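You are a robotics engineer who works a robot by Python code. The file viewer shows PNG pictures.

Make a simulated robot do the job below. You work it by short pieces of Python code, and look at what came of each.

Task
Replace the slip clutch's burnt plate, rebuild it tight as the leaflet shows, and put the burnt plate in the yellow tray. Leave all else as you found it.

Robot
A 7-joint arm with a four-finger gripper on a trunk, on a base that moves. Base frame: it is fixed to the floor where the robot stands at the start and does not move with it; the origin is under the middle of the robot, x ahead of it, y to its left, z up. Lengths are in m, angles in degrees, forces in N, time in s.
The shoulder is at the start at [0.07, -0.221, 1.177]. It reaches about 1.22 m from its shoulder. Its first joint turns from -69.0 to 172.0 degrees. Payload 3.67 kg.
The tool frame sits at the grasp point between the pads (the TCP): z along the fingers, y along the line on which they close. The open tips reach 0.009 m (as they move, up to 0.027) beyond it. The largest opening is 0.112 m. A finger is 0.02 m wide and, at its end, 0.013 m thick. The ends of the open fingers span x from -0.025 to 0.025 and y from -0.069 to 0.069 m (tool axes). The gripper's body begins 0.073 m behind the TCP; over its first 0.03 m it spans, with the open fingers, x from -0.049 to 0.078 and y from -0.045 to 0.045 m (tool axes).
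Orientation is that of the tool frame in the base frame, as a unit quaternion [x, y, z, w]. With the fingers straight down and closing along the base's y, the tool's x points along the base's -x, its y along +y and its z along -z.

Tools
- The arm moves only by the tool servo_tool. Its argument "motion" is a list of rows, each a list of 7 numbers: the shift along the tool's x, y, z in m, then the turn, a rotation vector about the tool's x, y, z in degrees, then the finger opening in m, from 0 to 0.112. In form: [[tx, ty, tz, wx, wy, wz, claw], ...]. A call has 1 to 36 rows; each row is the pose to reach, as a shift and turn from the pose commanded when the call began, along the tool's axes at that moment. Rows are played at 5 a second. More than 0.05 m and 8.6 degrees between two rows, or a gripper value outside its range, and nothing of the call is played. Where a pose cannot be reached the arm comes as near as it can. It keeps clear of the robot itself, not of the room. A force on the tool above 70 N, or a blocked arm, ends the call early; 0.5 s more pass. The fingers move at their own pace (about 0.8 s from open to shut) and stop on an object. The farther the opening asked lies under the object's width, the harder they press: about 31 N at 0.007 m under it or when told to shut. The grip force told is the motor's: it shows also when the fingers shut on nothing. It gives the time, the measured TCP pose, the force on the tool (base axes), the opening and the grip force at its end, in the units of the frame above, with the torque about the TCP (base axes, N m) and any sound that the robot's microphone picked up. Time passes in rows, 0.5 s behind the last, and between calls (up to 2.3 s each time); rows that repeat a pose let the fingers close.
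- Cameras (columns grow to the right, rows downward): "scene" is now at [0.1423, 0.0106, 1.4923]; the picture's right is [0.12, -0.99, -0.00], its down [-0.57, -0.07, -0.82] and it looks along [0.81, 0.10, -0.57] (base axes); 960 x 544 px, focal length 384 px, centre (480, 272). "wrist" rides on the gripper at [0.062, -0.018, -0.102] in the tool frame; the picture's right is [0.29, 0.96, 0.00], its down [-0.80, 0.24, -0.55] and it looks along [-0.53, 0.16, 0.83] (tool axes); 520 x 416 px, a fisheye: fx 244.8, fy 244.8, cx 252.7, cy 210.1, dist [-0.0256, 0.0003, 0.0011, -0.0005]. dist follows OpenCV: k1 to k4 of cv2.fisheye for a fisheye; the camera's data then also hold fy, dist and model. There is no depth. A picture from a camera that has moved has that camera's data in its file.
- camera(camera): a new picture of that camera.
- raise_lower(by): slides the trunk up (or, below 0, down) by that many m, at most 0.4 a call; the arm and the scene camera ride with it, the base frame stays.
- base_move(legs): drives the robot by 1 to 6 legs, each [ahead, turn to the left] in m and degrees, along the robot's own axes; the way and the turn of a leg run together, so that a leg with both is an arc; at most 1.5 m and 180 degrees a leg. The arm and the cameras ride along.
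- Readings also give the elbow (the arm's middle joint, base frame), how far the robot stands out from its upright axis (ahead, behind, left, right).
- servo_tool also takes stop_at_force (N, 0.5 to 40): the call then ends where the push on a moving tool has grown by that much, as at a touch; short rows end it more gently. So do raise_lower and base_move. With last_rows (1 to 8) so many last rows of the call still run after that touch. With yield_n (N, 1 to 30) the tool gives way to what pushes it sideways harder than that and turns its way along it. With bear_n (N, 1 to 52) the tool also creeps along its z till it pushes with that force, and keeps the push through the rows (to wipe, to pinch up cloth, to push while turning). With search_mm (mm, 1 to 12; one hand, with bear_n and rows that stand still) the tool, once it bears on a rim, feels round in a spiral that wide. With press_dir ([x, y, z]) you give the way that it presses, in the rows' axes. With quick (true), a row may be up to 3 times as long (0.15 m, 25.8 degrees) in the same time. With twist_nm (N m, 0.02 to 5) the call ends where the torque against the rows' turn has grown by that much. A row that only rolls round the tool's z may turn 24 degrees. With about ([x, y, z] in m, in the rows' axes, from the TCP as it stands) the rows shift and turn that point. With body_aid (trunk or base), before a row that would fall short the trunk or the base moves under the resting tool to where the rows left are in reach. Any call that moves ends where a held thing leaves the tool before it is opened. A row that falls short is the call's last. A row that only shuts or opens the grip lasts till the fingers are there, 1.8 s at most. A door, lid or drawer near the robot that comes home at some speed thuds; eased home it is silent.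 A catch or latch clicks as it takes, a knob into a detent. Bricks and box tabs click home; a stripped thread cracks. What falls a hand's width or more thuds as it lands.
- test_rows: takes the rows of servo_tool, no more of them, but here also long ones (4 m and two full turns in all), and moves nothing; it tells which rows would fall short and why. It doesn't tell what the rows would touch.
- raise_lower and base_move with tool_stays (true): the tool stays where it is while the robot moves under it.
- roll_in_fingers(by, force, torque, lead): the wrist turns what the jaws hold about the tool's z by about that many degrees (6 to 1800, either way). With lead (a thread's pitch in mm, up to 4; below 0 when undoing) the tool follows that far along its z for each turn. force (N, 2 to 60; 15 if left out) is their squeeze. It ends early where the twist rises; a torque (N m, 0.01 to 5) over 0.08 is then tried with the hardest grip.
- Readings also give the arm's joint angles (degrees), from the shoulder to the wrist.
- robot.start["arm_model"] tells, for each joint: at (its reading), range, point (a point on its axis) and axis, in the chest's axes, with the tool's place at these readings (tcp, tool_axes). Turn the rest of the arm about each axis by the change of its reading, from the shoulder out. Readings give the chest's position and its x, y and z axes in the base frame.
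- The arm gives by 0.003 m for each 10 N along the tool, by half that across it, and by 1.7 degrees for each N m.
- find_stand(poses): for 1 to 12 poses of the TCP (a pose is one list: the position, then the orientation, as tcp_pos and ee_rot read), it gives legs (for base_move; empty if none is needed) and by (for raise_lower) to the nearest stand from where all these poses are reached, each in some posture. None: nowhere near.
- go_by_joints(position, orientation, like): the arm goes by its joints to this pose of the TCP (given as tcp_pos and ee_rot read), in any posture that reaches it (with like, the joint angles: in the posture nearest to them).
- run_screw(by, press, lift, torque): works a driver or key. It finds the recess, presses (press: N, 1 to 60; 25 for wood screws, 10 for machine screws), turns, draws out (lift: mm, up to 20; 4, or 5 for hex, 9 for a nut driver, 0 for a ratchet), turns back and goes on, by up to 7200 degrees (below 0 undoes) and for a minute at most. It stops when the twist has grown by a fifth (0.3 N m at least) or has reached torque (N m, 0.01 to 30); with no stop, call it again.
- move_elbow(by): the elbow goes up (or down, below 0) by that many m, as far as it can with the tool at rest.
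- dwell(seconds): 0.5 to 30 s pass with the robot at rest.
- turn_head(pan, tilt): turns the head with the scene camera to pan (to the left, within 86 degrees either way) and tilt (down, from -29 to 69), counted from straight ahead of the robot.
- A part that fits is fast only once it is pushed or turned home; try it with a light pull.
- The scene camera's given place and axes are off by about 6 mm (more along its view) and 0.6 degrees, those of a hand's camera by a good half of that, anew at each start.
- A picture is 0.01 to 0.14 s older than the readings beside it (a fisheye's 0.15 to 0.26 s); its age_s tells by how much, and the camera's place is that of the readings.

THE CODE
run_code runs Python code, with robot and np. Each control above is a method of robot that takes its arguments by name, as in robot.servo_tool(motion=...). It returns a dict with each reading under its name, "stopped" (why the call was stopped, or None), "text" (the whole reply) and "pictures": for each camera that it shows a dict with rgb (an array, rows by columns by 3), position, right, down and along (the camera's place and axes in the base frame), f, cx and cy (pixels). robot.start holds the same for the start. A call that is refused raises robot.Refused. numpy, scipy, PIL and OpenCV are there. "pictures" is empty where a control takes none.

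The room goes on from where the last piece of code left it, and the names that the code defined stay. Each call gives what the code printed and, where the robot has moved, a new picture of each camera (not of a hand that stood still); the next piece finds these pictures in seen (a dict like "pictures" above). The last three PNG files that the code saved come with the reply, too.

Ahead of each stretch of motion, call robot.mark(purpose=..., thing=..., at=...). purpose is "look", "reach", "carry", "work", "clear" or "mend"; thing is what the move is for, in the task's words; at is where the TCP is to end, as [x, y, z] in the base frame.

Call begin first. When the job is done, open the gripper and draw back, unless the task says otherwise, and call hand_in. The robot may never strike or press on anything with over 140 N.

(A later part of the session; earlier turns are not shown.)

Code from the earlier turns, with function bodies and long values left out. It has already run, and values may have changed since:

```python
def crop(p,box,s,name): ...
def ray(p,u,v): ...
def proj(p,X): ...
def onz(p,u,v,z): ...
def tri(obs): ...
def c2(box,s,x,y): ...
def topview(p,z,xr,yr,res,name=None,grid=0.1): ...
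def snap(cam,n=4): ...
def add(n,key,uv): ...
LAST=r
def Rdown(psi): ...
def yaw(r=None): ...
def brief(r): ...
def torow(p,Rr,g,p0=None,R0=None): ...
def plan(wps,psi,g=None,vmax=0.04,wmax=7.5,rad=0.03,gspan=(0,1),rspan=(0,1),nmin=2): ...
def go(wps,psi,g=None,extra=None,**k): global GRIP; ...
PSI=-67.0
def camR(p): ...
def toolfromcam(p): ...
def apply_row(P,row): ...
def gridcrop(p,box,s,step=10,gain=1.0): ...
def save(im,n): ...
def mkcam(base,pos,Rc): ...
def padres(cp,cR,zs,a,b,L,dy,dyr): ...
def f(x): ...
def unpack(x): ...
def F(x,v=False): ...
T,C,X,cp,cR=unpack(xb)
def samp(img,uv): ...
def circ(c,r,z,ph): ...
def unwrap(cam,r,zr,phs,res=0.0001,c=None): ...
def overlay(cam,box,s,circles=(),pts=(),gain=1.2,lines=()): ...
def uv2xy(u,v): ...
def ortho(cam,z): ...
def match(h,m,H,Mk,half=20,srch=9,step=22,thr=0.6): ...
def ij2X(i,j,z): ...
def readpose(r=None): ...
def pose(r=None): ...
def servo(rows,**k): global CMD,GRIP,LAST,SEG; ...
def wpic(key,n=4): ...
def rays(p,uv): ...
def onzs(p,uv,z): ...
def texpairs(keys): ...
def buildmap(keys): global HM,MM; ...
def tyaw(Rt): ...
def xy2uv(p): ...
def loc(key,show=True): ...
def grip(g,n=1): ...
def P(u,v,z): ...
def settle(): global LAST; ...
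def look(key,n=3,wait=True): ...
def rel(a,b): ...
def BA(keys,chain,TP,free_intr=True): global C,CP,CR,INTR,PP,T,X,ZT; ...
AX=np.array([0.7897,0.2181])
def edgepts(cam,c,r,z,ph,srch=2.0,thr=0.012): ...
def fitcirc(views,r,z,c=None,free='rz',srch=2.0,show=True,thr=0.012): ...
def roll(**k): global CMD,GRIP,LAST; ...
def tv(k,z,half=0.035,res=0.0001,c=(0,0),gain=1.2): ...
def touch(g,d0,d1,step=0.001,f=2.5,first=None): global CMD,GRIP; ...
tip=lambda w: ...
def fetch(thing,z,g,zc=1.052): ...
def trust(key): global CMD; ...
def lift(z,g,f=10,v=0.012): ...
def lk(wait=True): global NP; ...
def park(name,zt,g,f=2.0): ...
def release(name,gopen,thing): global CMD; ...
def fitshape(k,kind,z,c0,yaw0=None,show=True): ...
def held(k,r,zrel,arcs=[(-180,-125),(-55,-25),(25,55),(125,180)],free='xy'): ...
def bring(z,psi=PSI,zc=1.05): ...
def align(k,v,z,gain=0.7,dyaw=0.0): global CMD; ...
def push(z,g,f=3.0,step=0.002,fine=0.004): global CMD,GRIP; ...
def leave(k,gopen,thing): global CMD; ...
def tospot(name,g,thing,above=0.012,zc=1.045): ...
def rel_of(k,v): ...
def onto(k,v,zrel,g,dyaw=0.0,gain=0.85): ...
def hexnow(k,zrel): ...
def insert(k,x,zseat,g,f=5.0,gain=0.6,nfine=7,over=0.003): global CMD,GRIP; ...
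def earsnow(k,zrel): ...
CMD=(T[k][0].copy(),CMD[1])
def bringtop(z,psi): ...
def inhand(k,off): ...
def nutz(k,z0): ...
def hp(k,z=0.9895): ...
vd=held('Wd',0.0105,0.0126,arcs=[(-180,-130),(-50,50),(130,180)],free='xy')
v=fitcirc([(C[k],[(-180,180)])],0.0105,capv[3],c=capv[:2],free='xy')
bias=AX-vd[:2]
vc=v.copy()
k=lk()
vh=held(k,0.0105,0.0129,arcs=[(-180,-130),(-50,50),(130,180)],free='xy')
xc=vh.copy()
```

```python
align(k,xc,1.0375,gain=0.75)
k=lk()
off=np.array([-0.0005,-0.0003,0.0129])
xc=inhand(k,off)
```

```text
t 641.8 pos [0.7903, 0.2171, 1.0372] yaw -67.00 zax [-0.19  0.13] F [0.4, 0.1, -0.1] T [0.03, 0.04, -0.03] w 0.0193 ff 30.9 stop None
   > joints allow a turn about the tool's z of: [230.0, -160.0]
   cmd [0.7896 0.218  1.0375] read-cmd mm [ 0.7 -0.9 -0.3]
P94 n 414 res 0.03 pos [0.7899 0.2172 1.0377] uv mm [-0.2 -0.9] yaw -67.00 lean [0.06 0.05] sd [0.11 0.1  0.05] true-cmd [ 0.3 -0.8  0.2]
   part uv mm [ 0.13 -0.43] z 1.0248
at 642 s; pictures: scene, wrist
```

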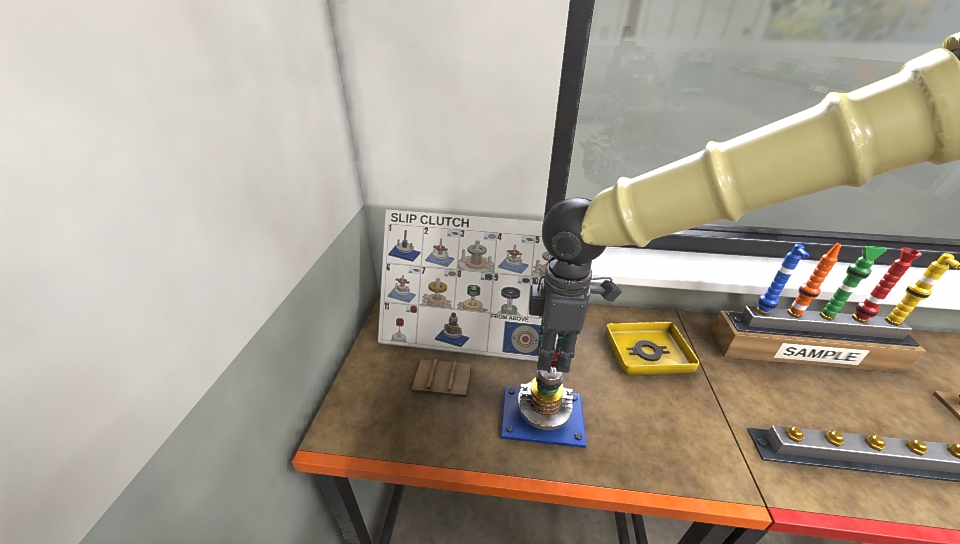

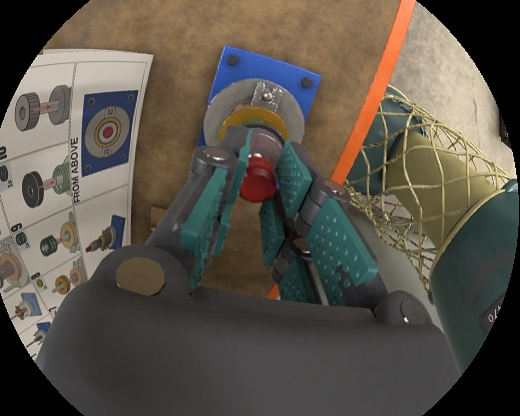

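```python
robot.mark(purpose="work",thing="red cap",at=[float(AX[0]),float(AX[1]),1.0267])
k=insert(k,xc,1.0267,0.008,f=9,gain=0.4,nfine=7,over=0.004)
xc=inhand(k,off)
save(np.hstack([gridcrop(C[q],(200,100,320,230),5,10,1.3) for q in ['Wd','P94',k]]),'a.png')
```

```text
t 645.5 pos [0.7888, 0.2183, 1.0261] yaw -67.00 zax [-0.32 -0.06] F [0.3, 1.3, -0.7] T [-0.05, 0.21, -0.02] w 0.0193 ff 30.4 stop stopped in row 13: the force on the tool changed by as much as was asked; the commanded pose now lies on the row's line, as far along as the tool got
   > joints allow a turn about the tool's z of: [230.0, -160.0]
   > heard: snap
   > stopped in row 13: the force on the tool changed by as much as was asked; the commanded pose now lies on the row's line, as far along as the tool got
P95 n 390 res 0.03 pos [0.7894 0.218  1.0256] uv mm [-0.3 -0. ] yaw -66.98 lean [-0.3  -0.01] sd [0.1  0.09 0.05] true-cmd [-0.3  0.7 -0.5]
   mean force [-1.03, 2.91, -2.39]
   part uv mm [-0.05  0.51] z 1.0127
at 646 s; pictures: scene, wrist, a.png
```

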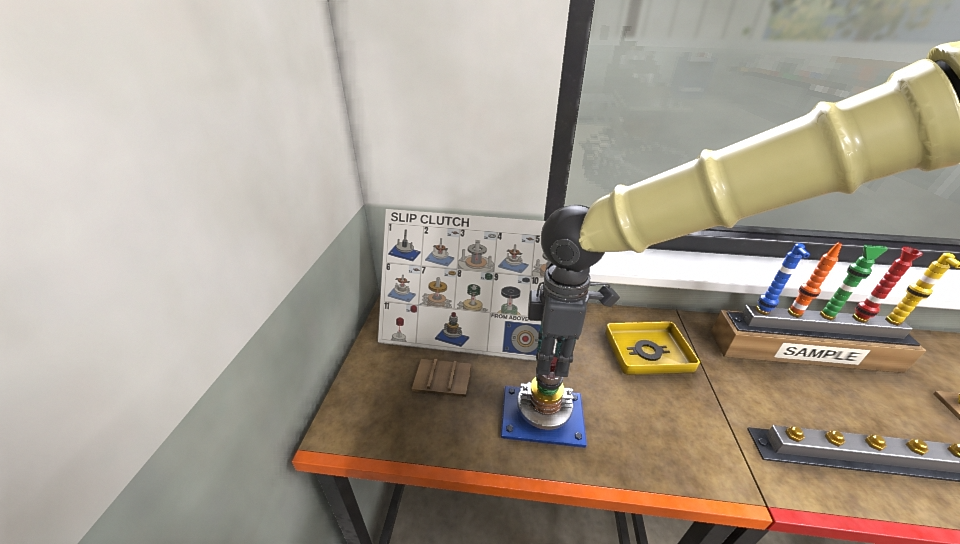

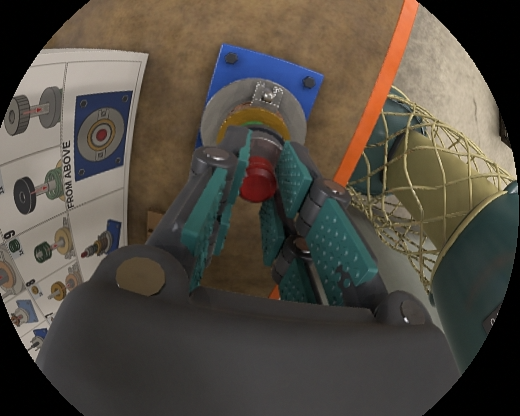

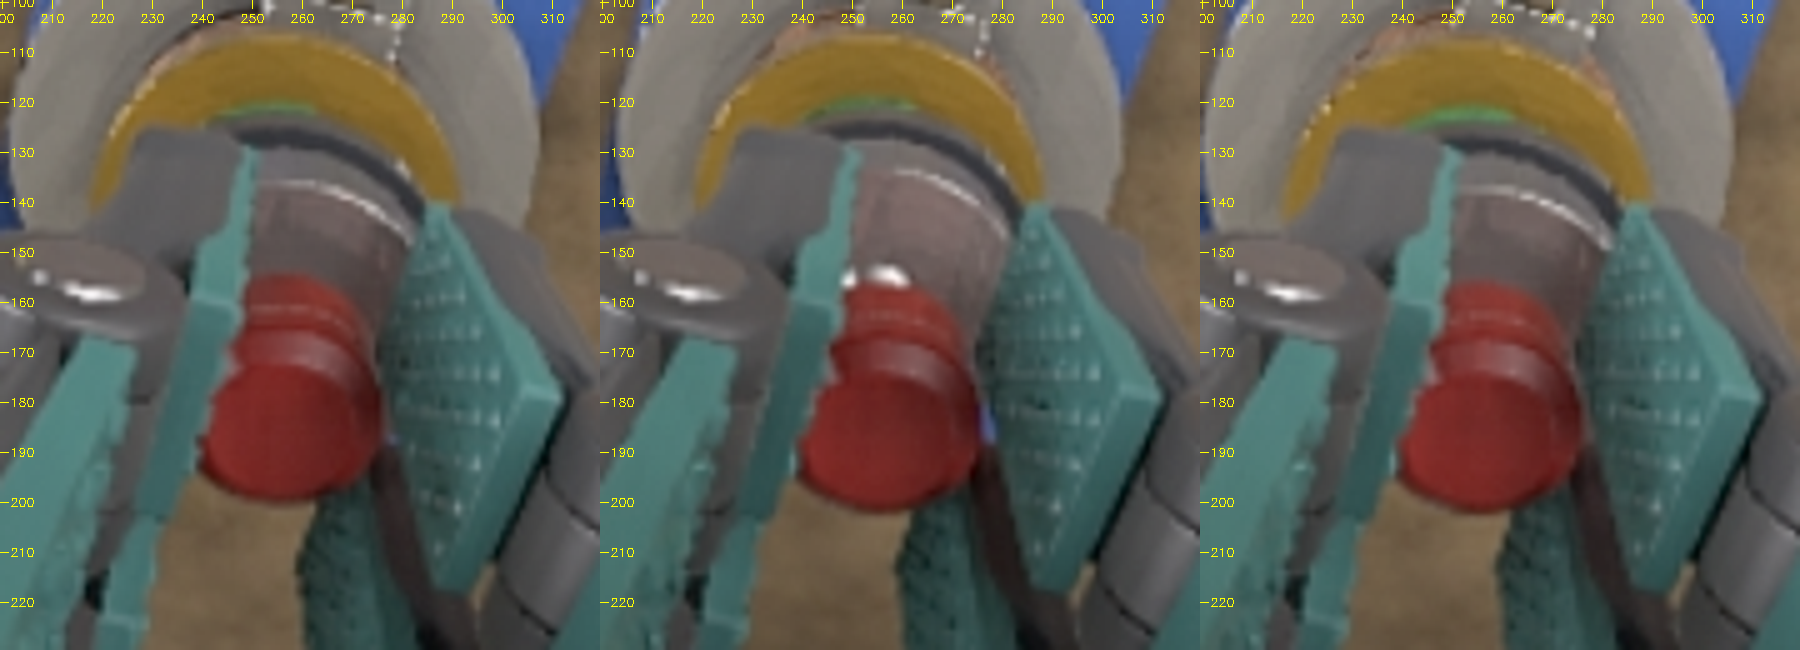

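```python
robot.mark(purpose="work",thing="red cap",at=[float(AX[0]),float(AX[1]),1.027])
r=servo([[0,0,-0.0005,0,0,0,0.008],[0,0,-0.001,0,0,0,0.008]],stop_at_force=3)
k=lk(); print(LAST['mean force']); xc=inhand(k,off)
```

```text
t 647.2 pos [0.7888, 0.2183, 1.0261] yaw -66.90 zax [-0.41 -0.  ] F [-1.8, 1.6, -0.2] T [-0.02, 0.25, 0.0] w 0.0193 ff 30.6 stop stopped in row 2: the force on the tool changed by as much as was asked; the commanded pose now lies on the row's line, as far along as the tool got
   > joints allow a turn about the tool's z of: [230.0, -160.0]
   > stopped in row 2: the force on the tool changed by as much as was asked; the commanded pose now lies on the row's line, as far along as the tool got
P96 n 389 res 0.04 pos [0.7895 0.218  1.0257] uv mm [-0.2  0. ] yaw -67.04 lean [-0.36  0.04] sd [0.1  0.09 0.05] true-cmd [ 0.7 -0.3 -0.4]
[-1.18, 1.28, 0.11]
   part uv mm [-0.01  0.56] z 1.0128
at 648 s; pictures: scene, wrist
```

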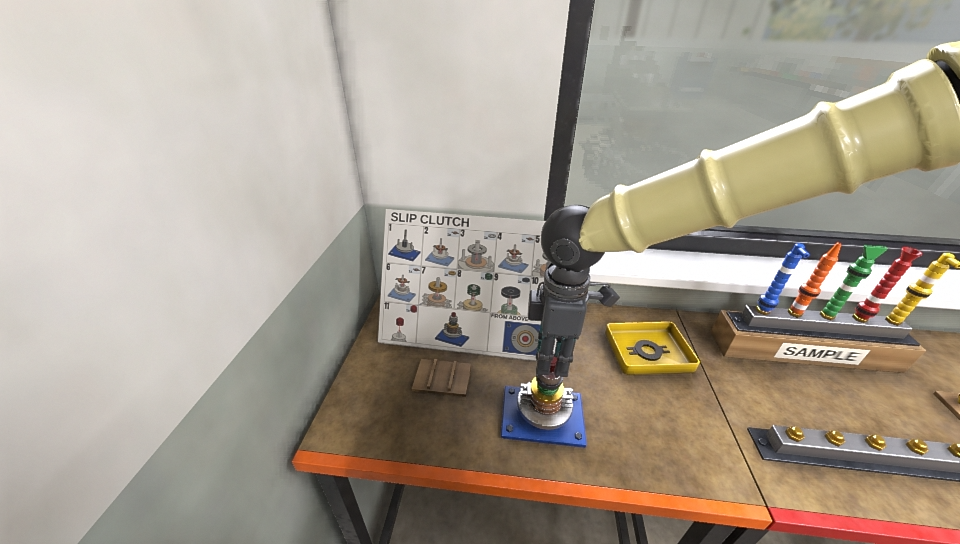

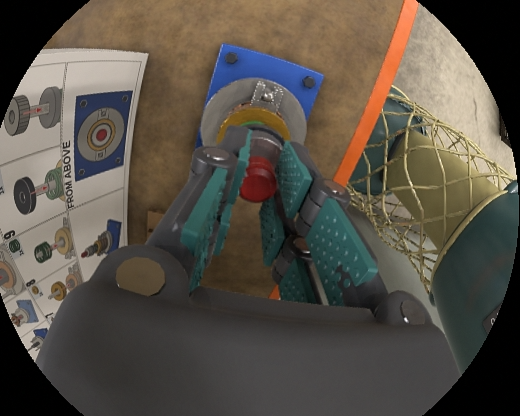

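```python
for q in ['Wa','Wb','Wc']:
    if q in T: print(q,np.round(T[q][0],4),np.round(xy2uv(T[q][0][:2]),4),tyaw(T[q][1]))
end=P(-0.03,-0.08,1.14)
CMD=(T[k][0].copy(),CMD[1])
robot.mark(purpose="clear",thing="red cap",at=[float(a) for a in end])
grip(0.06)
go([CMD[0]+[0,0,0.06],end],PSI,0.06,rad=0.04)
settle()
w=snap('wrist'); sc=snap('scene')
save(gridcrop(w,(130,40,390,300),4,0,1.2),'a.png')
save(gridcrop(sc,(360,190,760,470),4,0,1.1),'b.png')
```

```text
Wa [0.8416 0.1494 1.1304] [ 0.0211 -0.0835] -111.78066118706646
Wb [0.7941 0.2002 1.0724] [-0.0029 -0.0182] -67.4033910329205
Wc [0.7901 0.2185 1.0281] [0.0006 0.0002] -66.83834985709974
t 648.6 pos [0.79, 0.2167, 1.0255] yaw -67.00 zax [-0.1   0.06] F [-0.5, 0.1, -0.5] T [0.02, -0.02, -0.02] w 0.0596 ff 0.1 stop None
   > mean force: [-0.1, 0.35, -0.02]
   > joints allow a turn about the tool's z of: [230.0, -160.0]
   cmd [0.7895 0.218  1.0257] read-cmd mm [ 0.5 -1.3 -0.2]
t 650.2 pos [0.7917, 0.132, 1.1403] yaw -67.16 zax [ 0.22 -0.29] F [-0.5, 0.5, 0.0] T [-0.02, 0.0, -0.03] w 0.0596 ff 0.1 stop None
   > joints allow a turn about the tool's z of: [250.0, -150.0]
   cmd [0.7932 0.1327 1.14  ] read-cmd mm [-1.5 -0.7  0.3]
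at 651 s; pictures: scene, wrist, a.png, b.png
```

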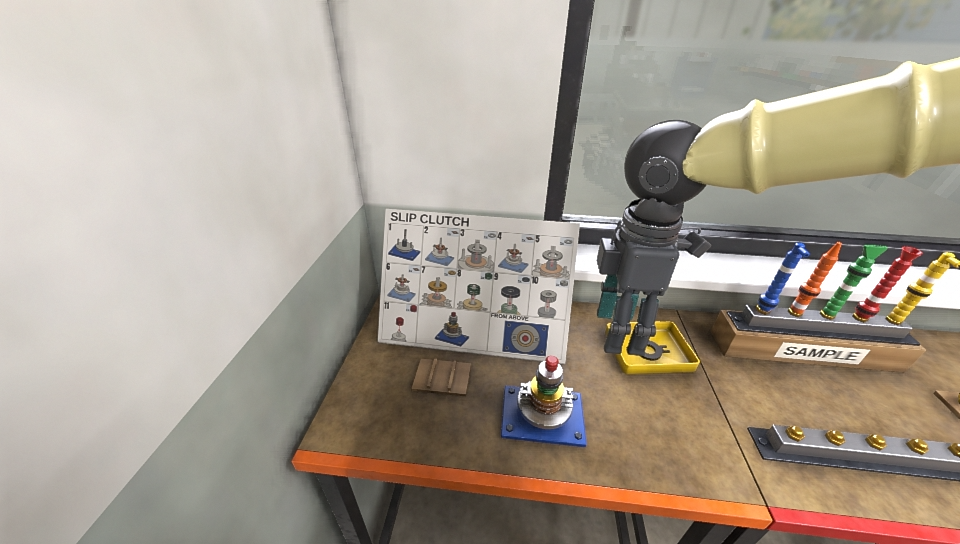

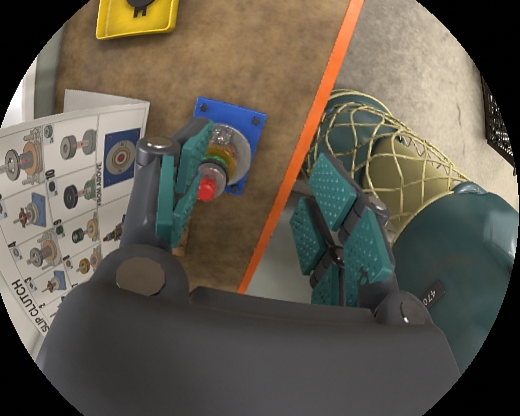

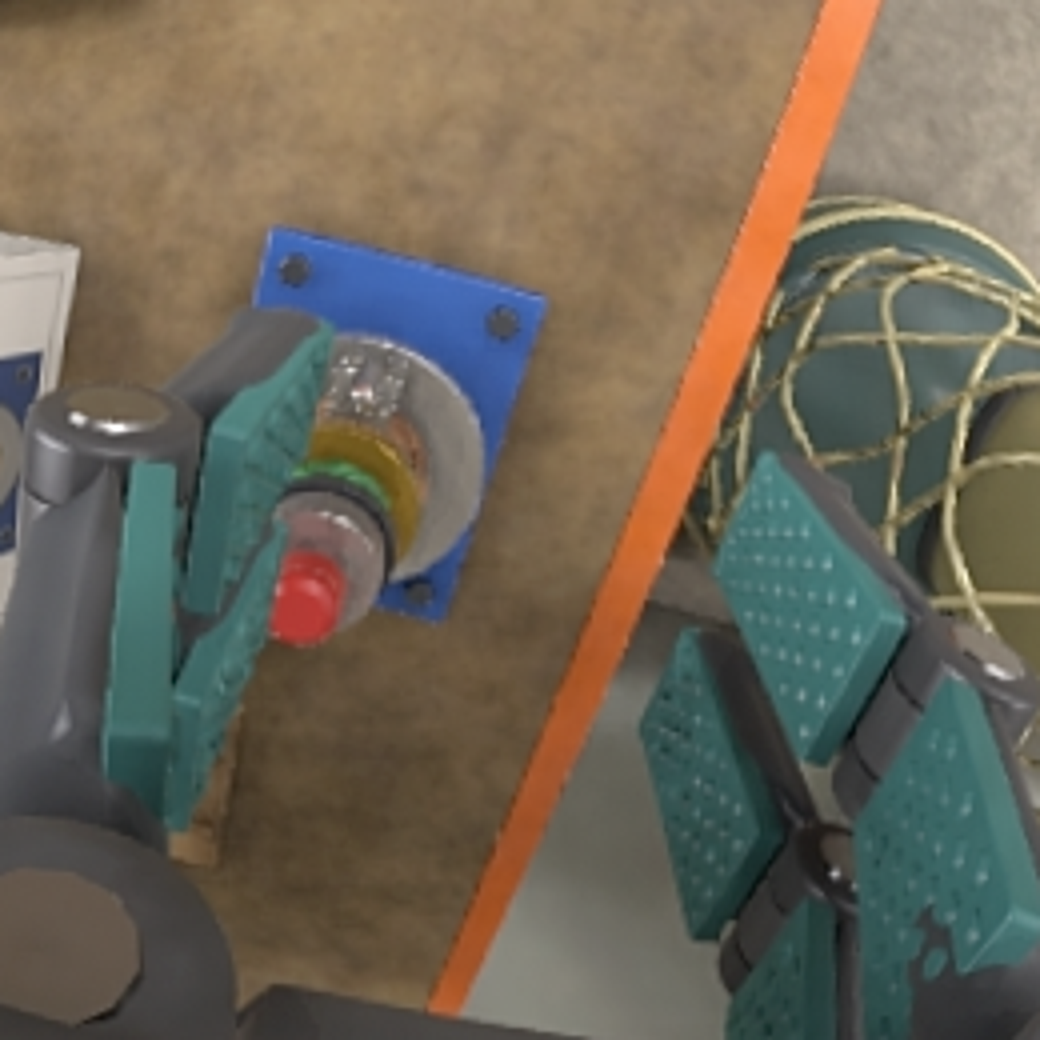

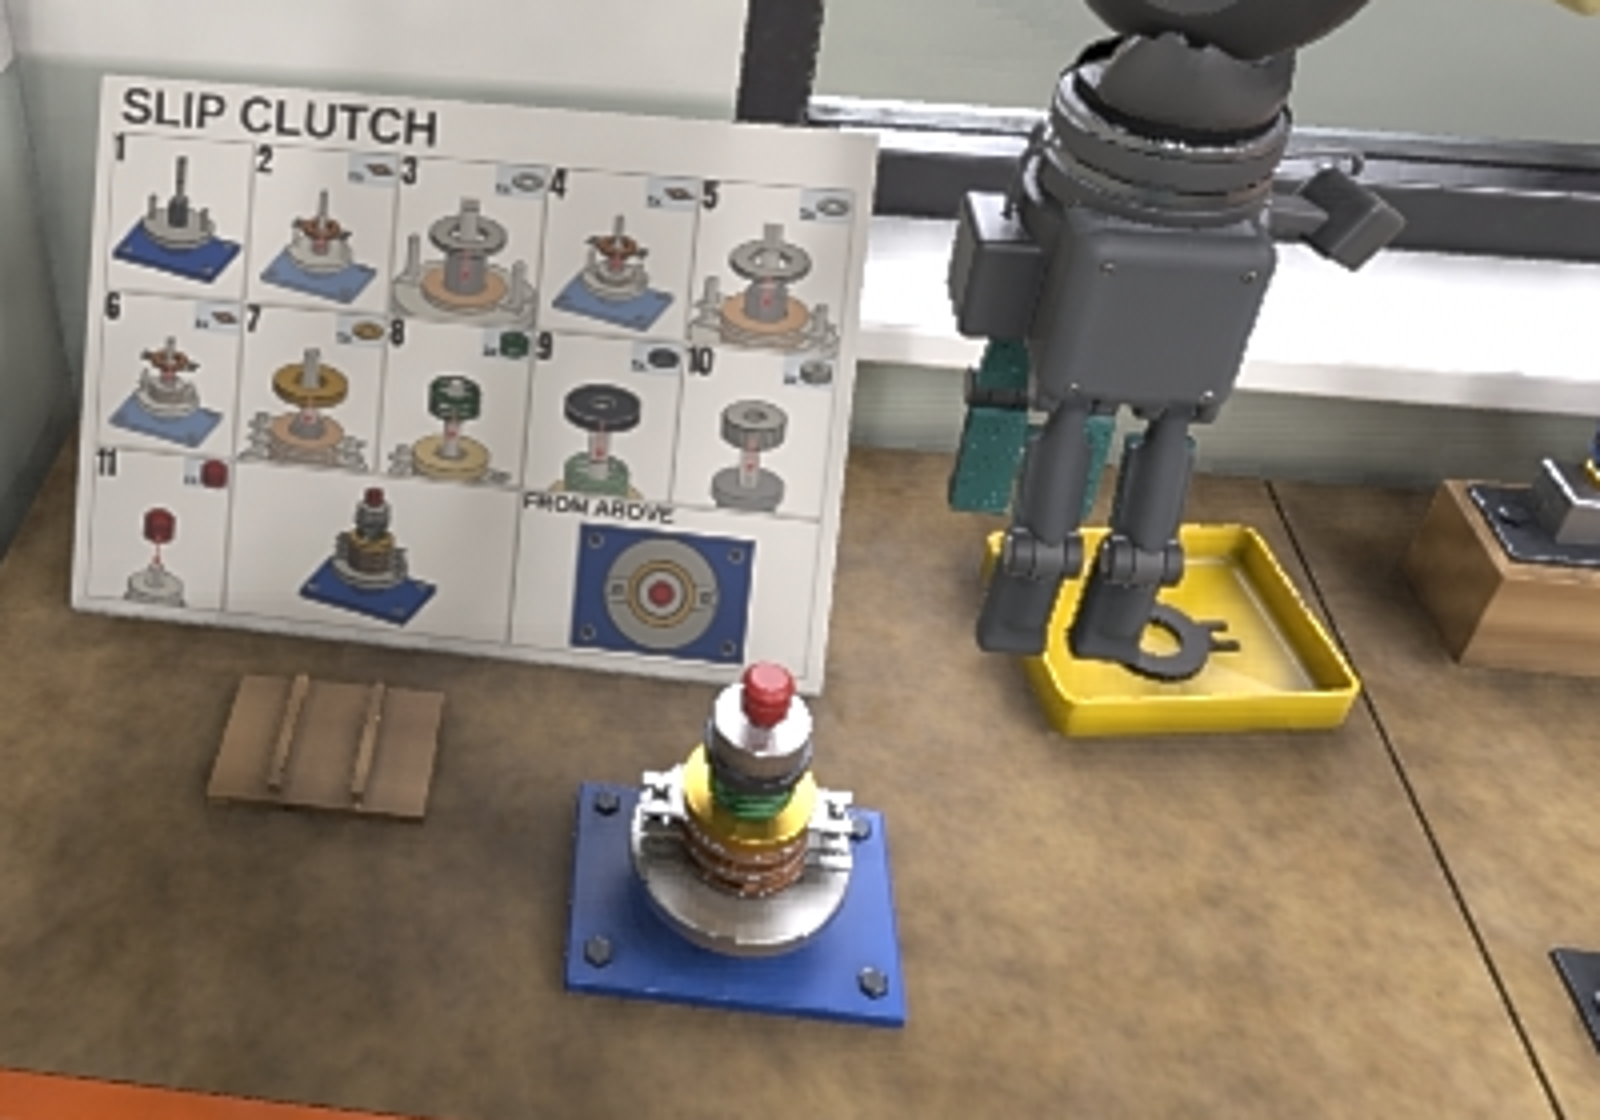

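```python
S0=C['S1']
print(S0['rgb'].shape,S0['position'],sc['position'],S0['along'],sc['along'])
def cc(cam):
    q=proj(cam,np.array([[AX[0],AX[1],0.94]]))[0]; x,y=int(round(q[0])),int(round(q[1]))
    return gridcrop(cam,(x-50,y-55,x+50,y+55),8,0,1.1)
save(np.hstack([cc(S0),cc(sc)]),'a.png')
save(np.vstack([S0['rgb'][170:544,280:960],sc['rgb'][170:544,280:960]]),'b.png')
```

```text
(544, 960, 3) [0.3506 0.1084 1.4935] [0.3522 0.1101 1.4931] [ 0.7143  0.4004 -0.574 ] [ 0.7106  0.4055 -0.575 ]
at 651 s; pictures: a.png, b.png
```

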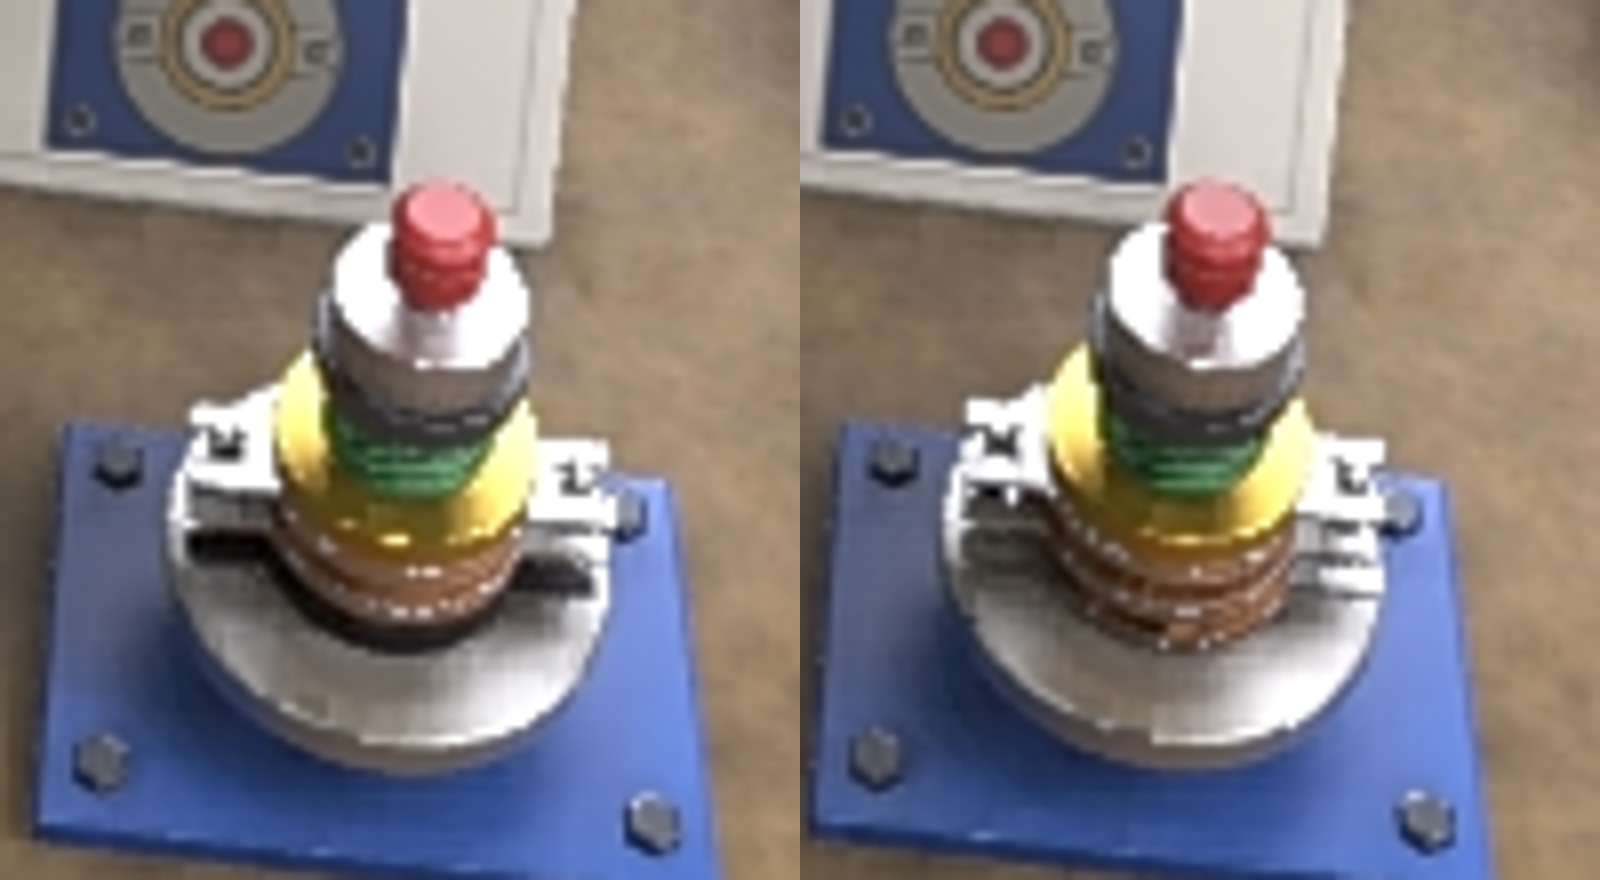

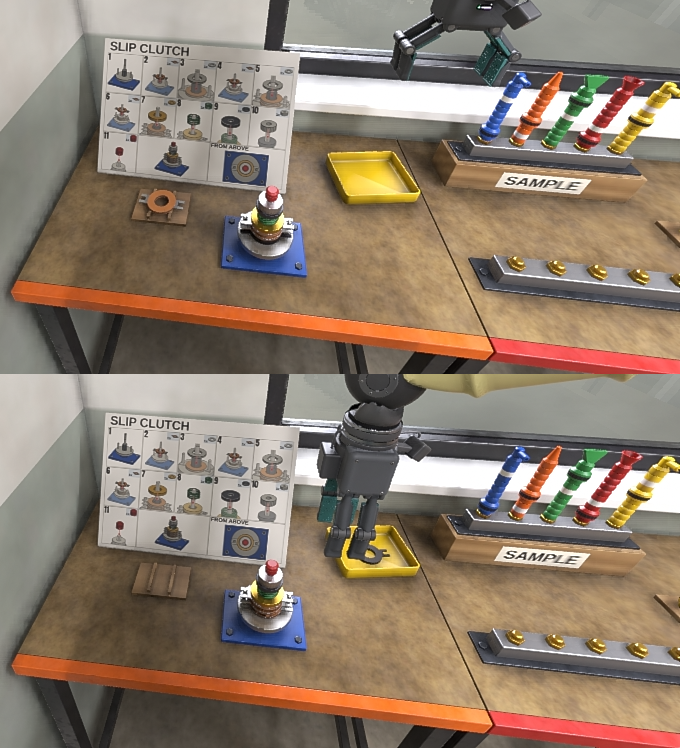

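Request:
hand_in()

```text
Handed in.
```

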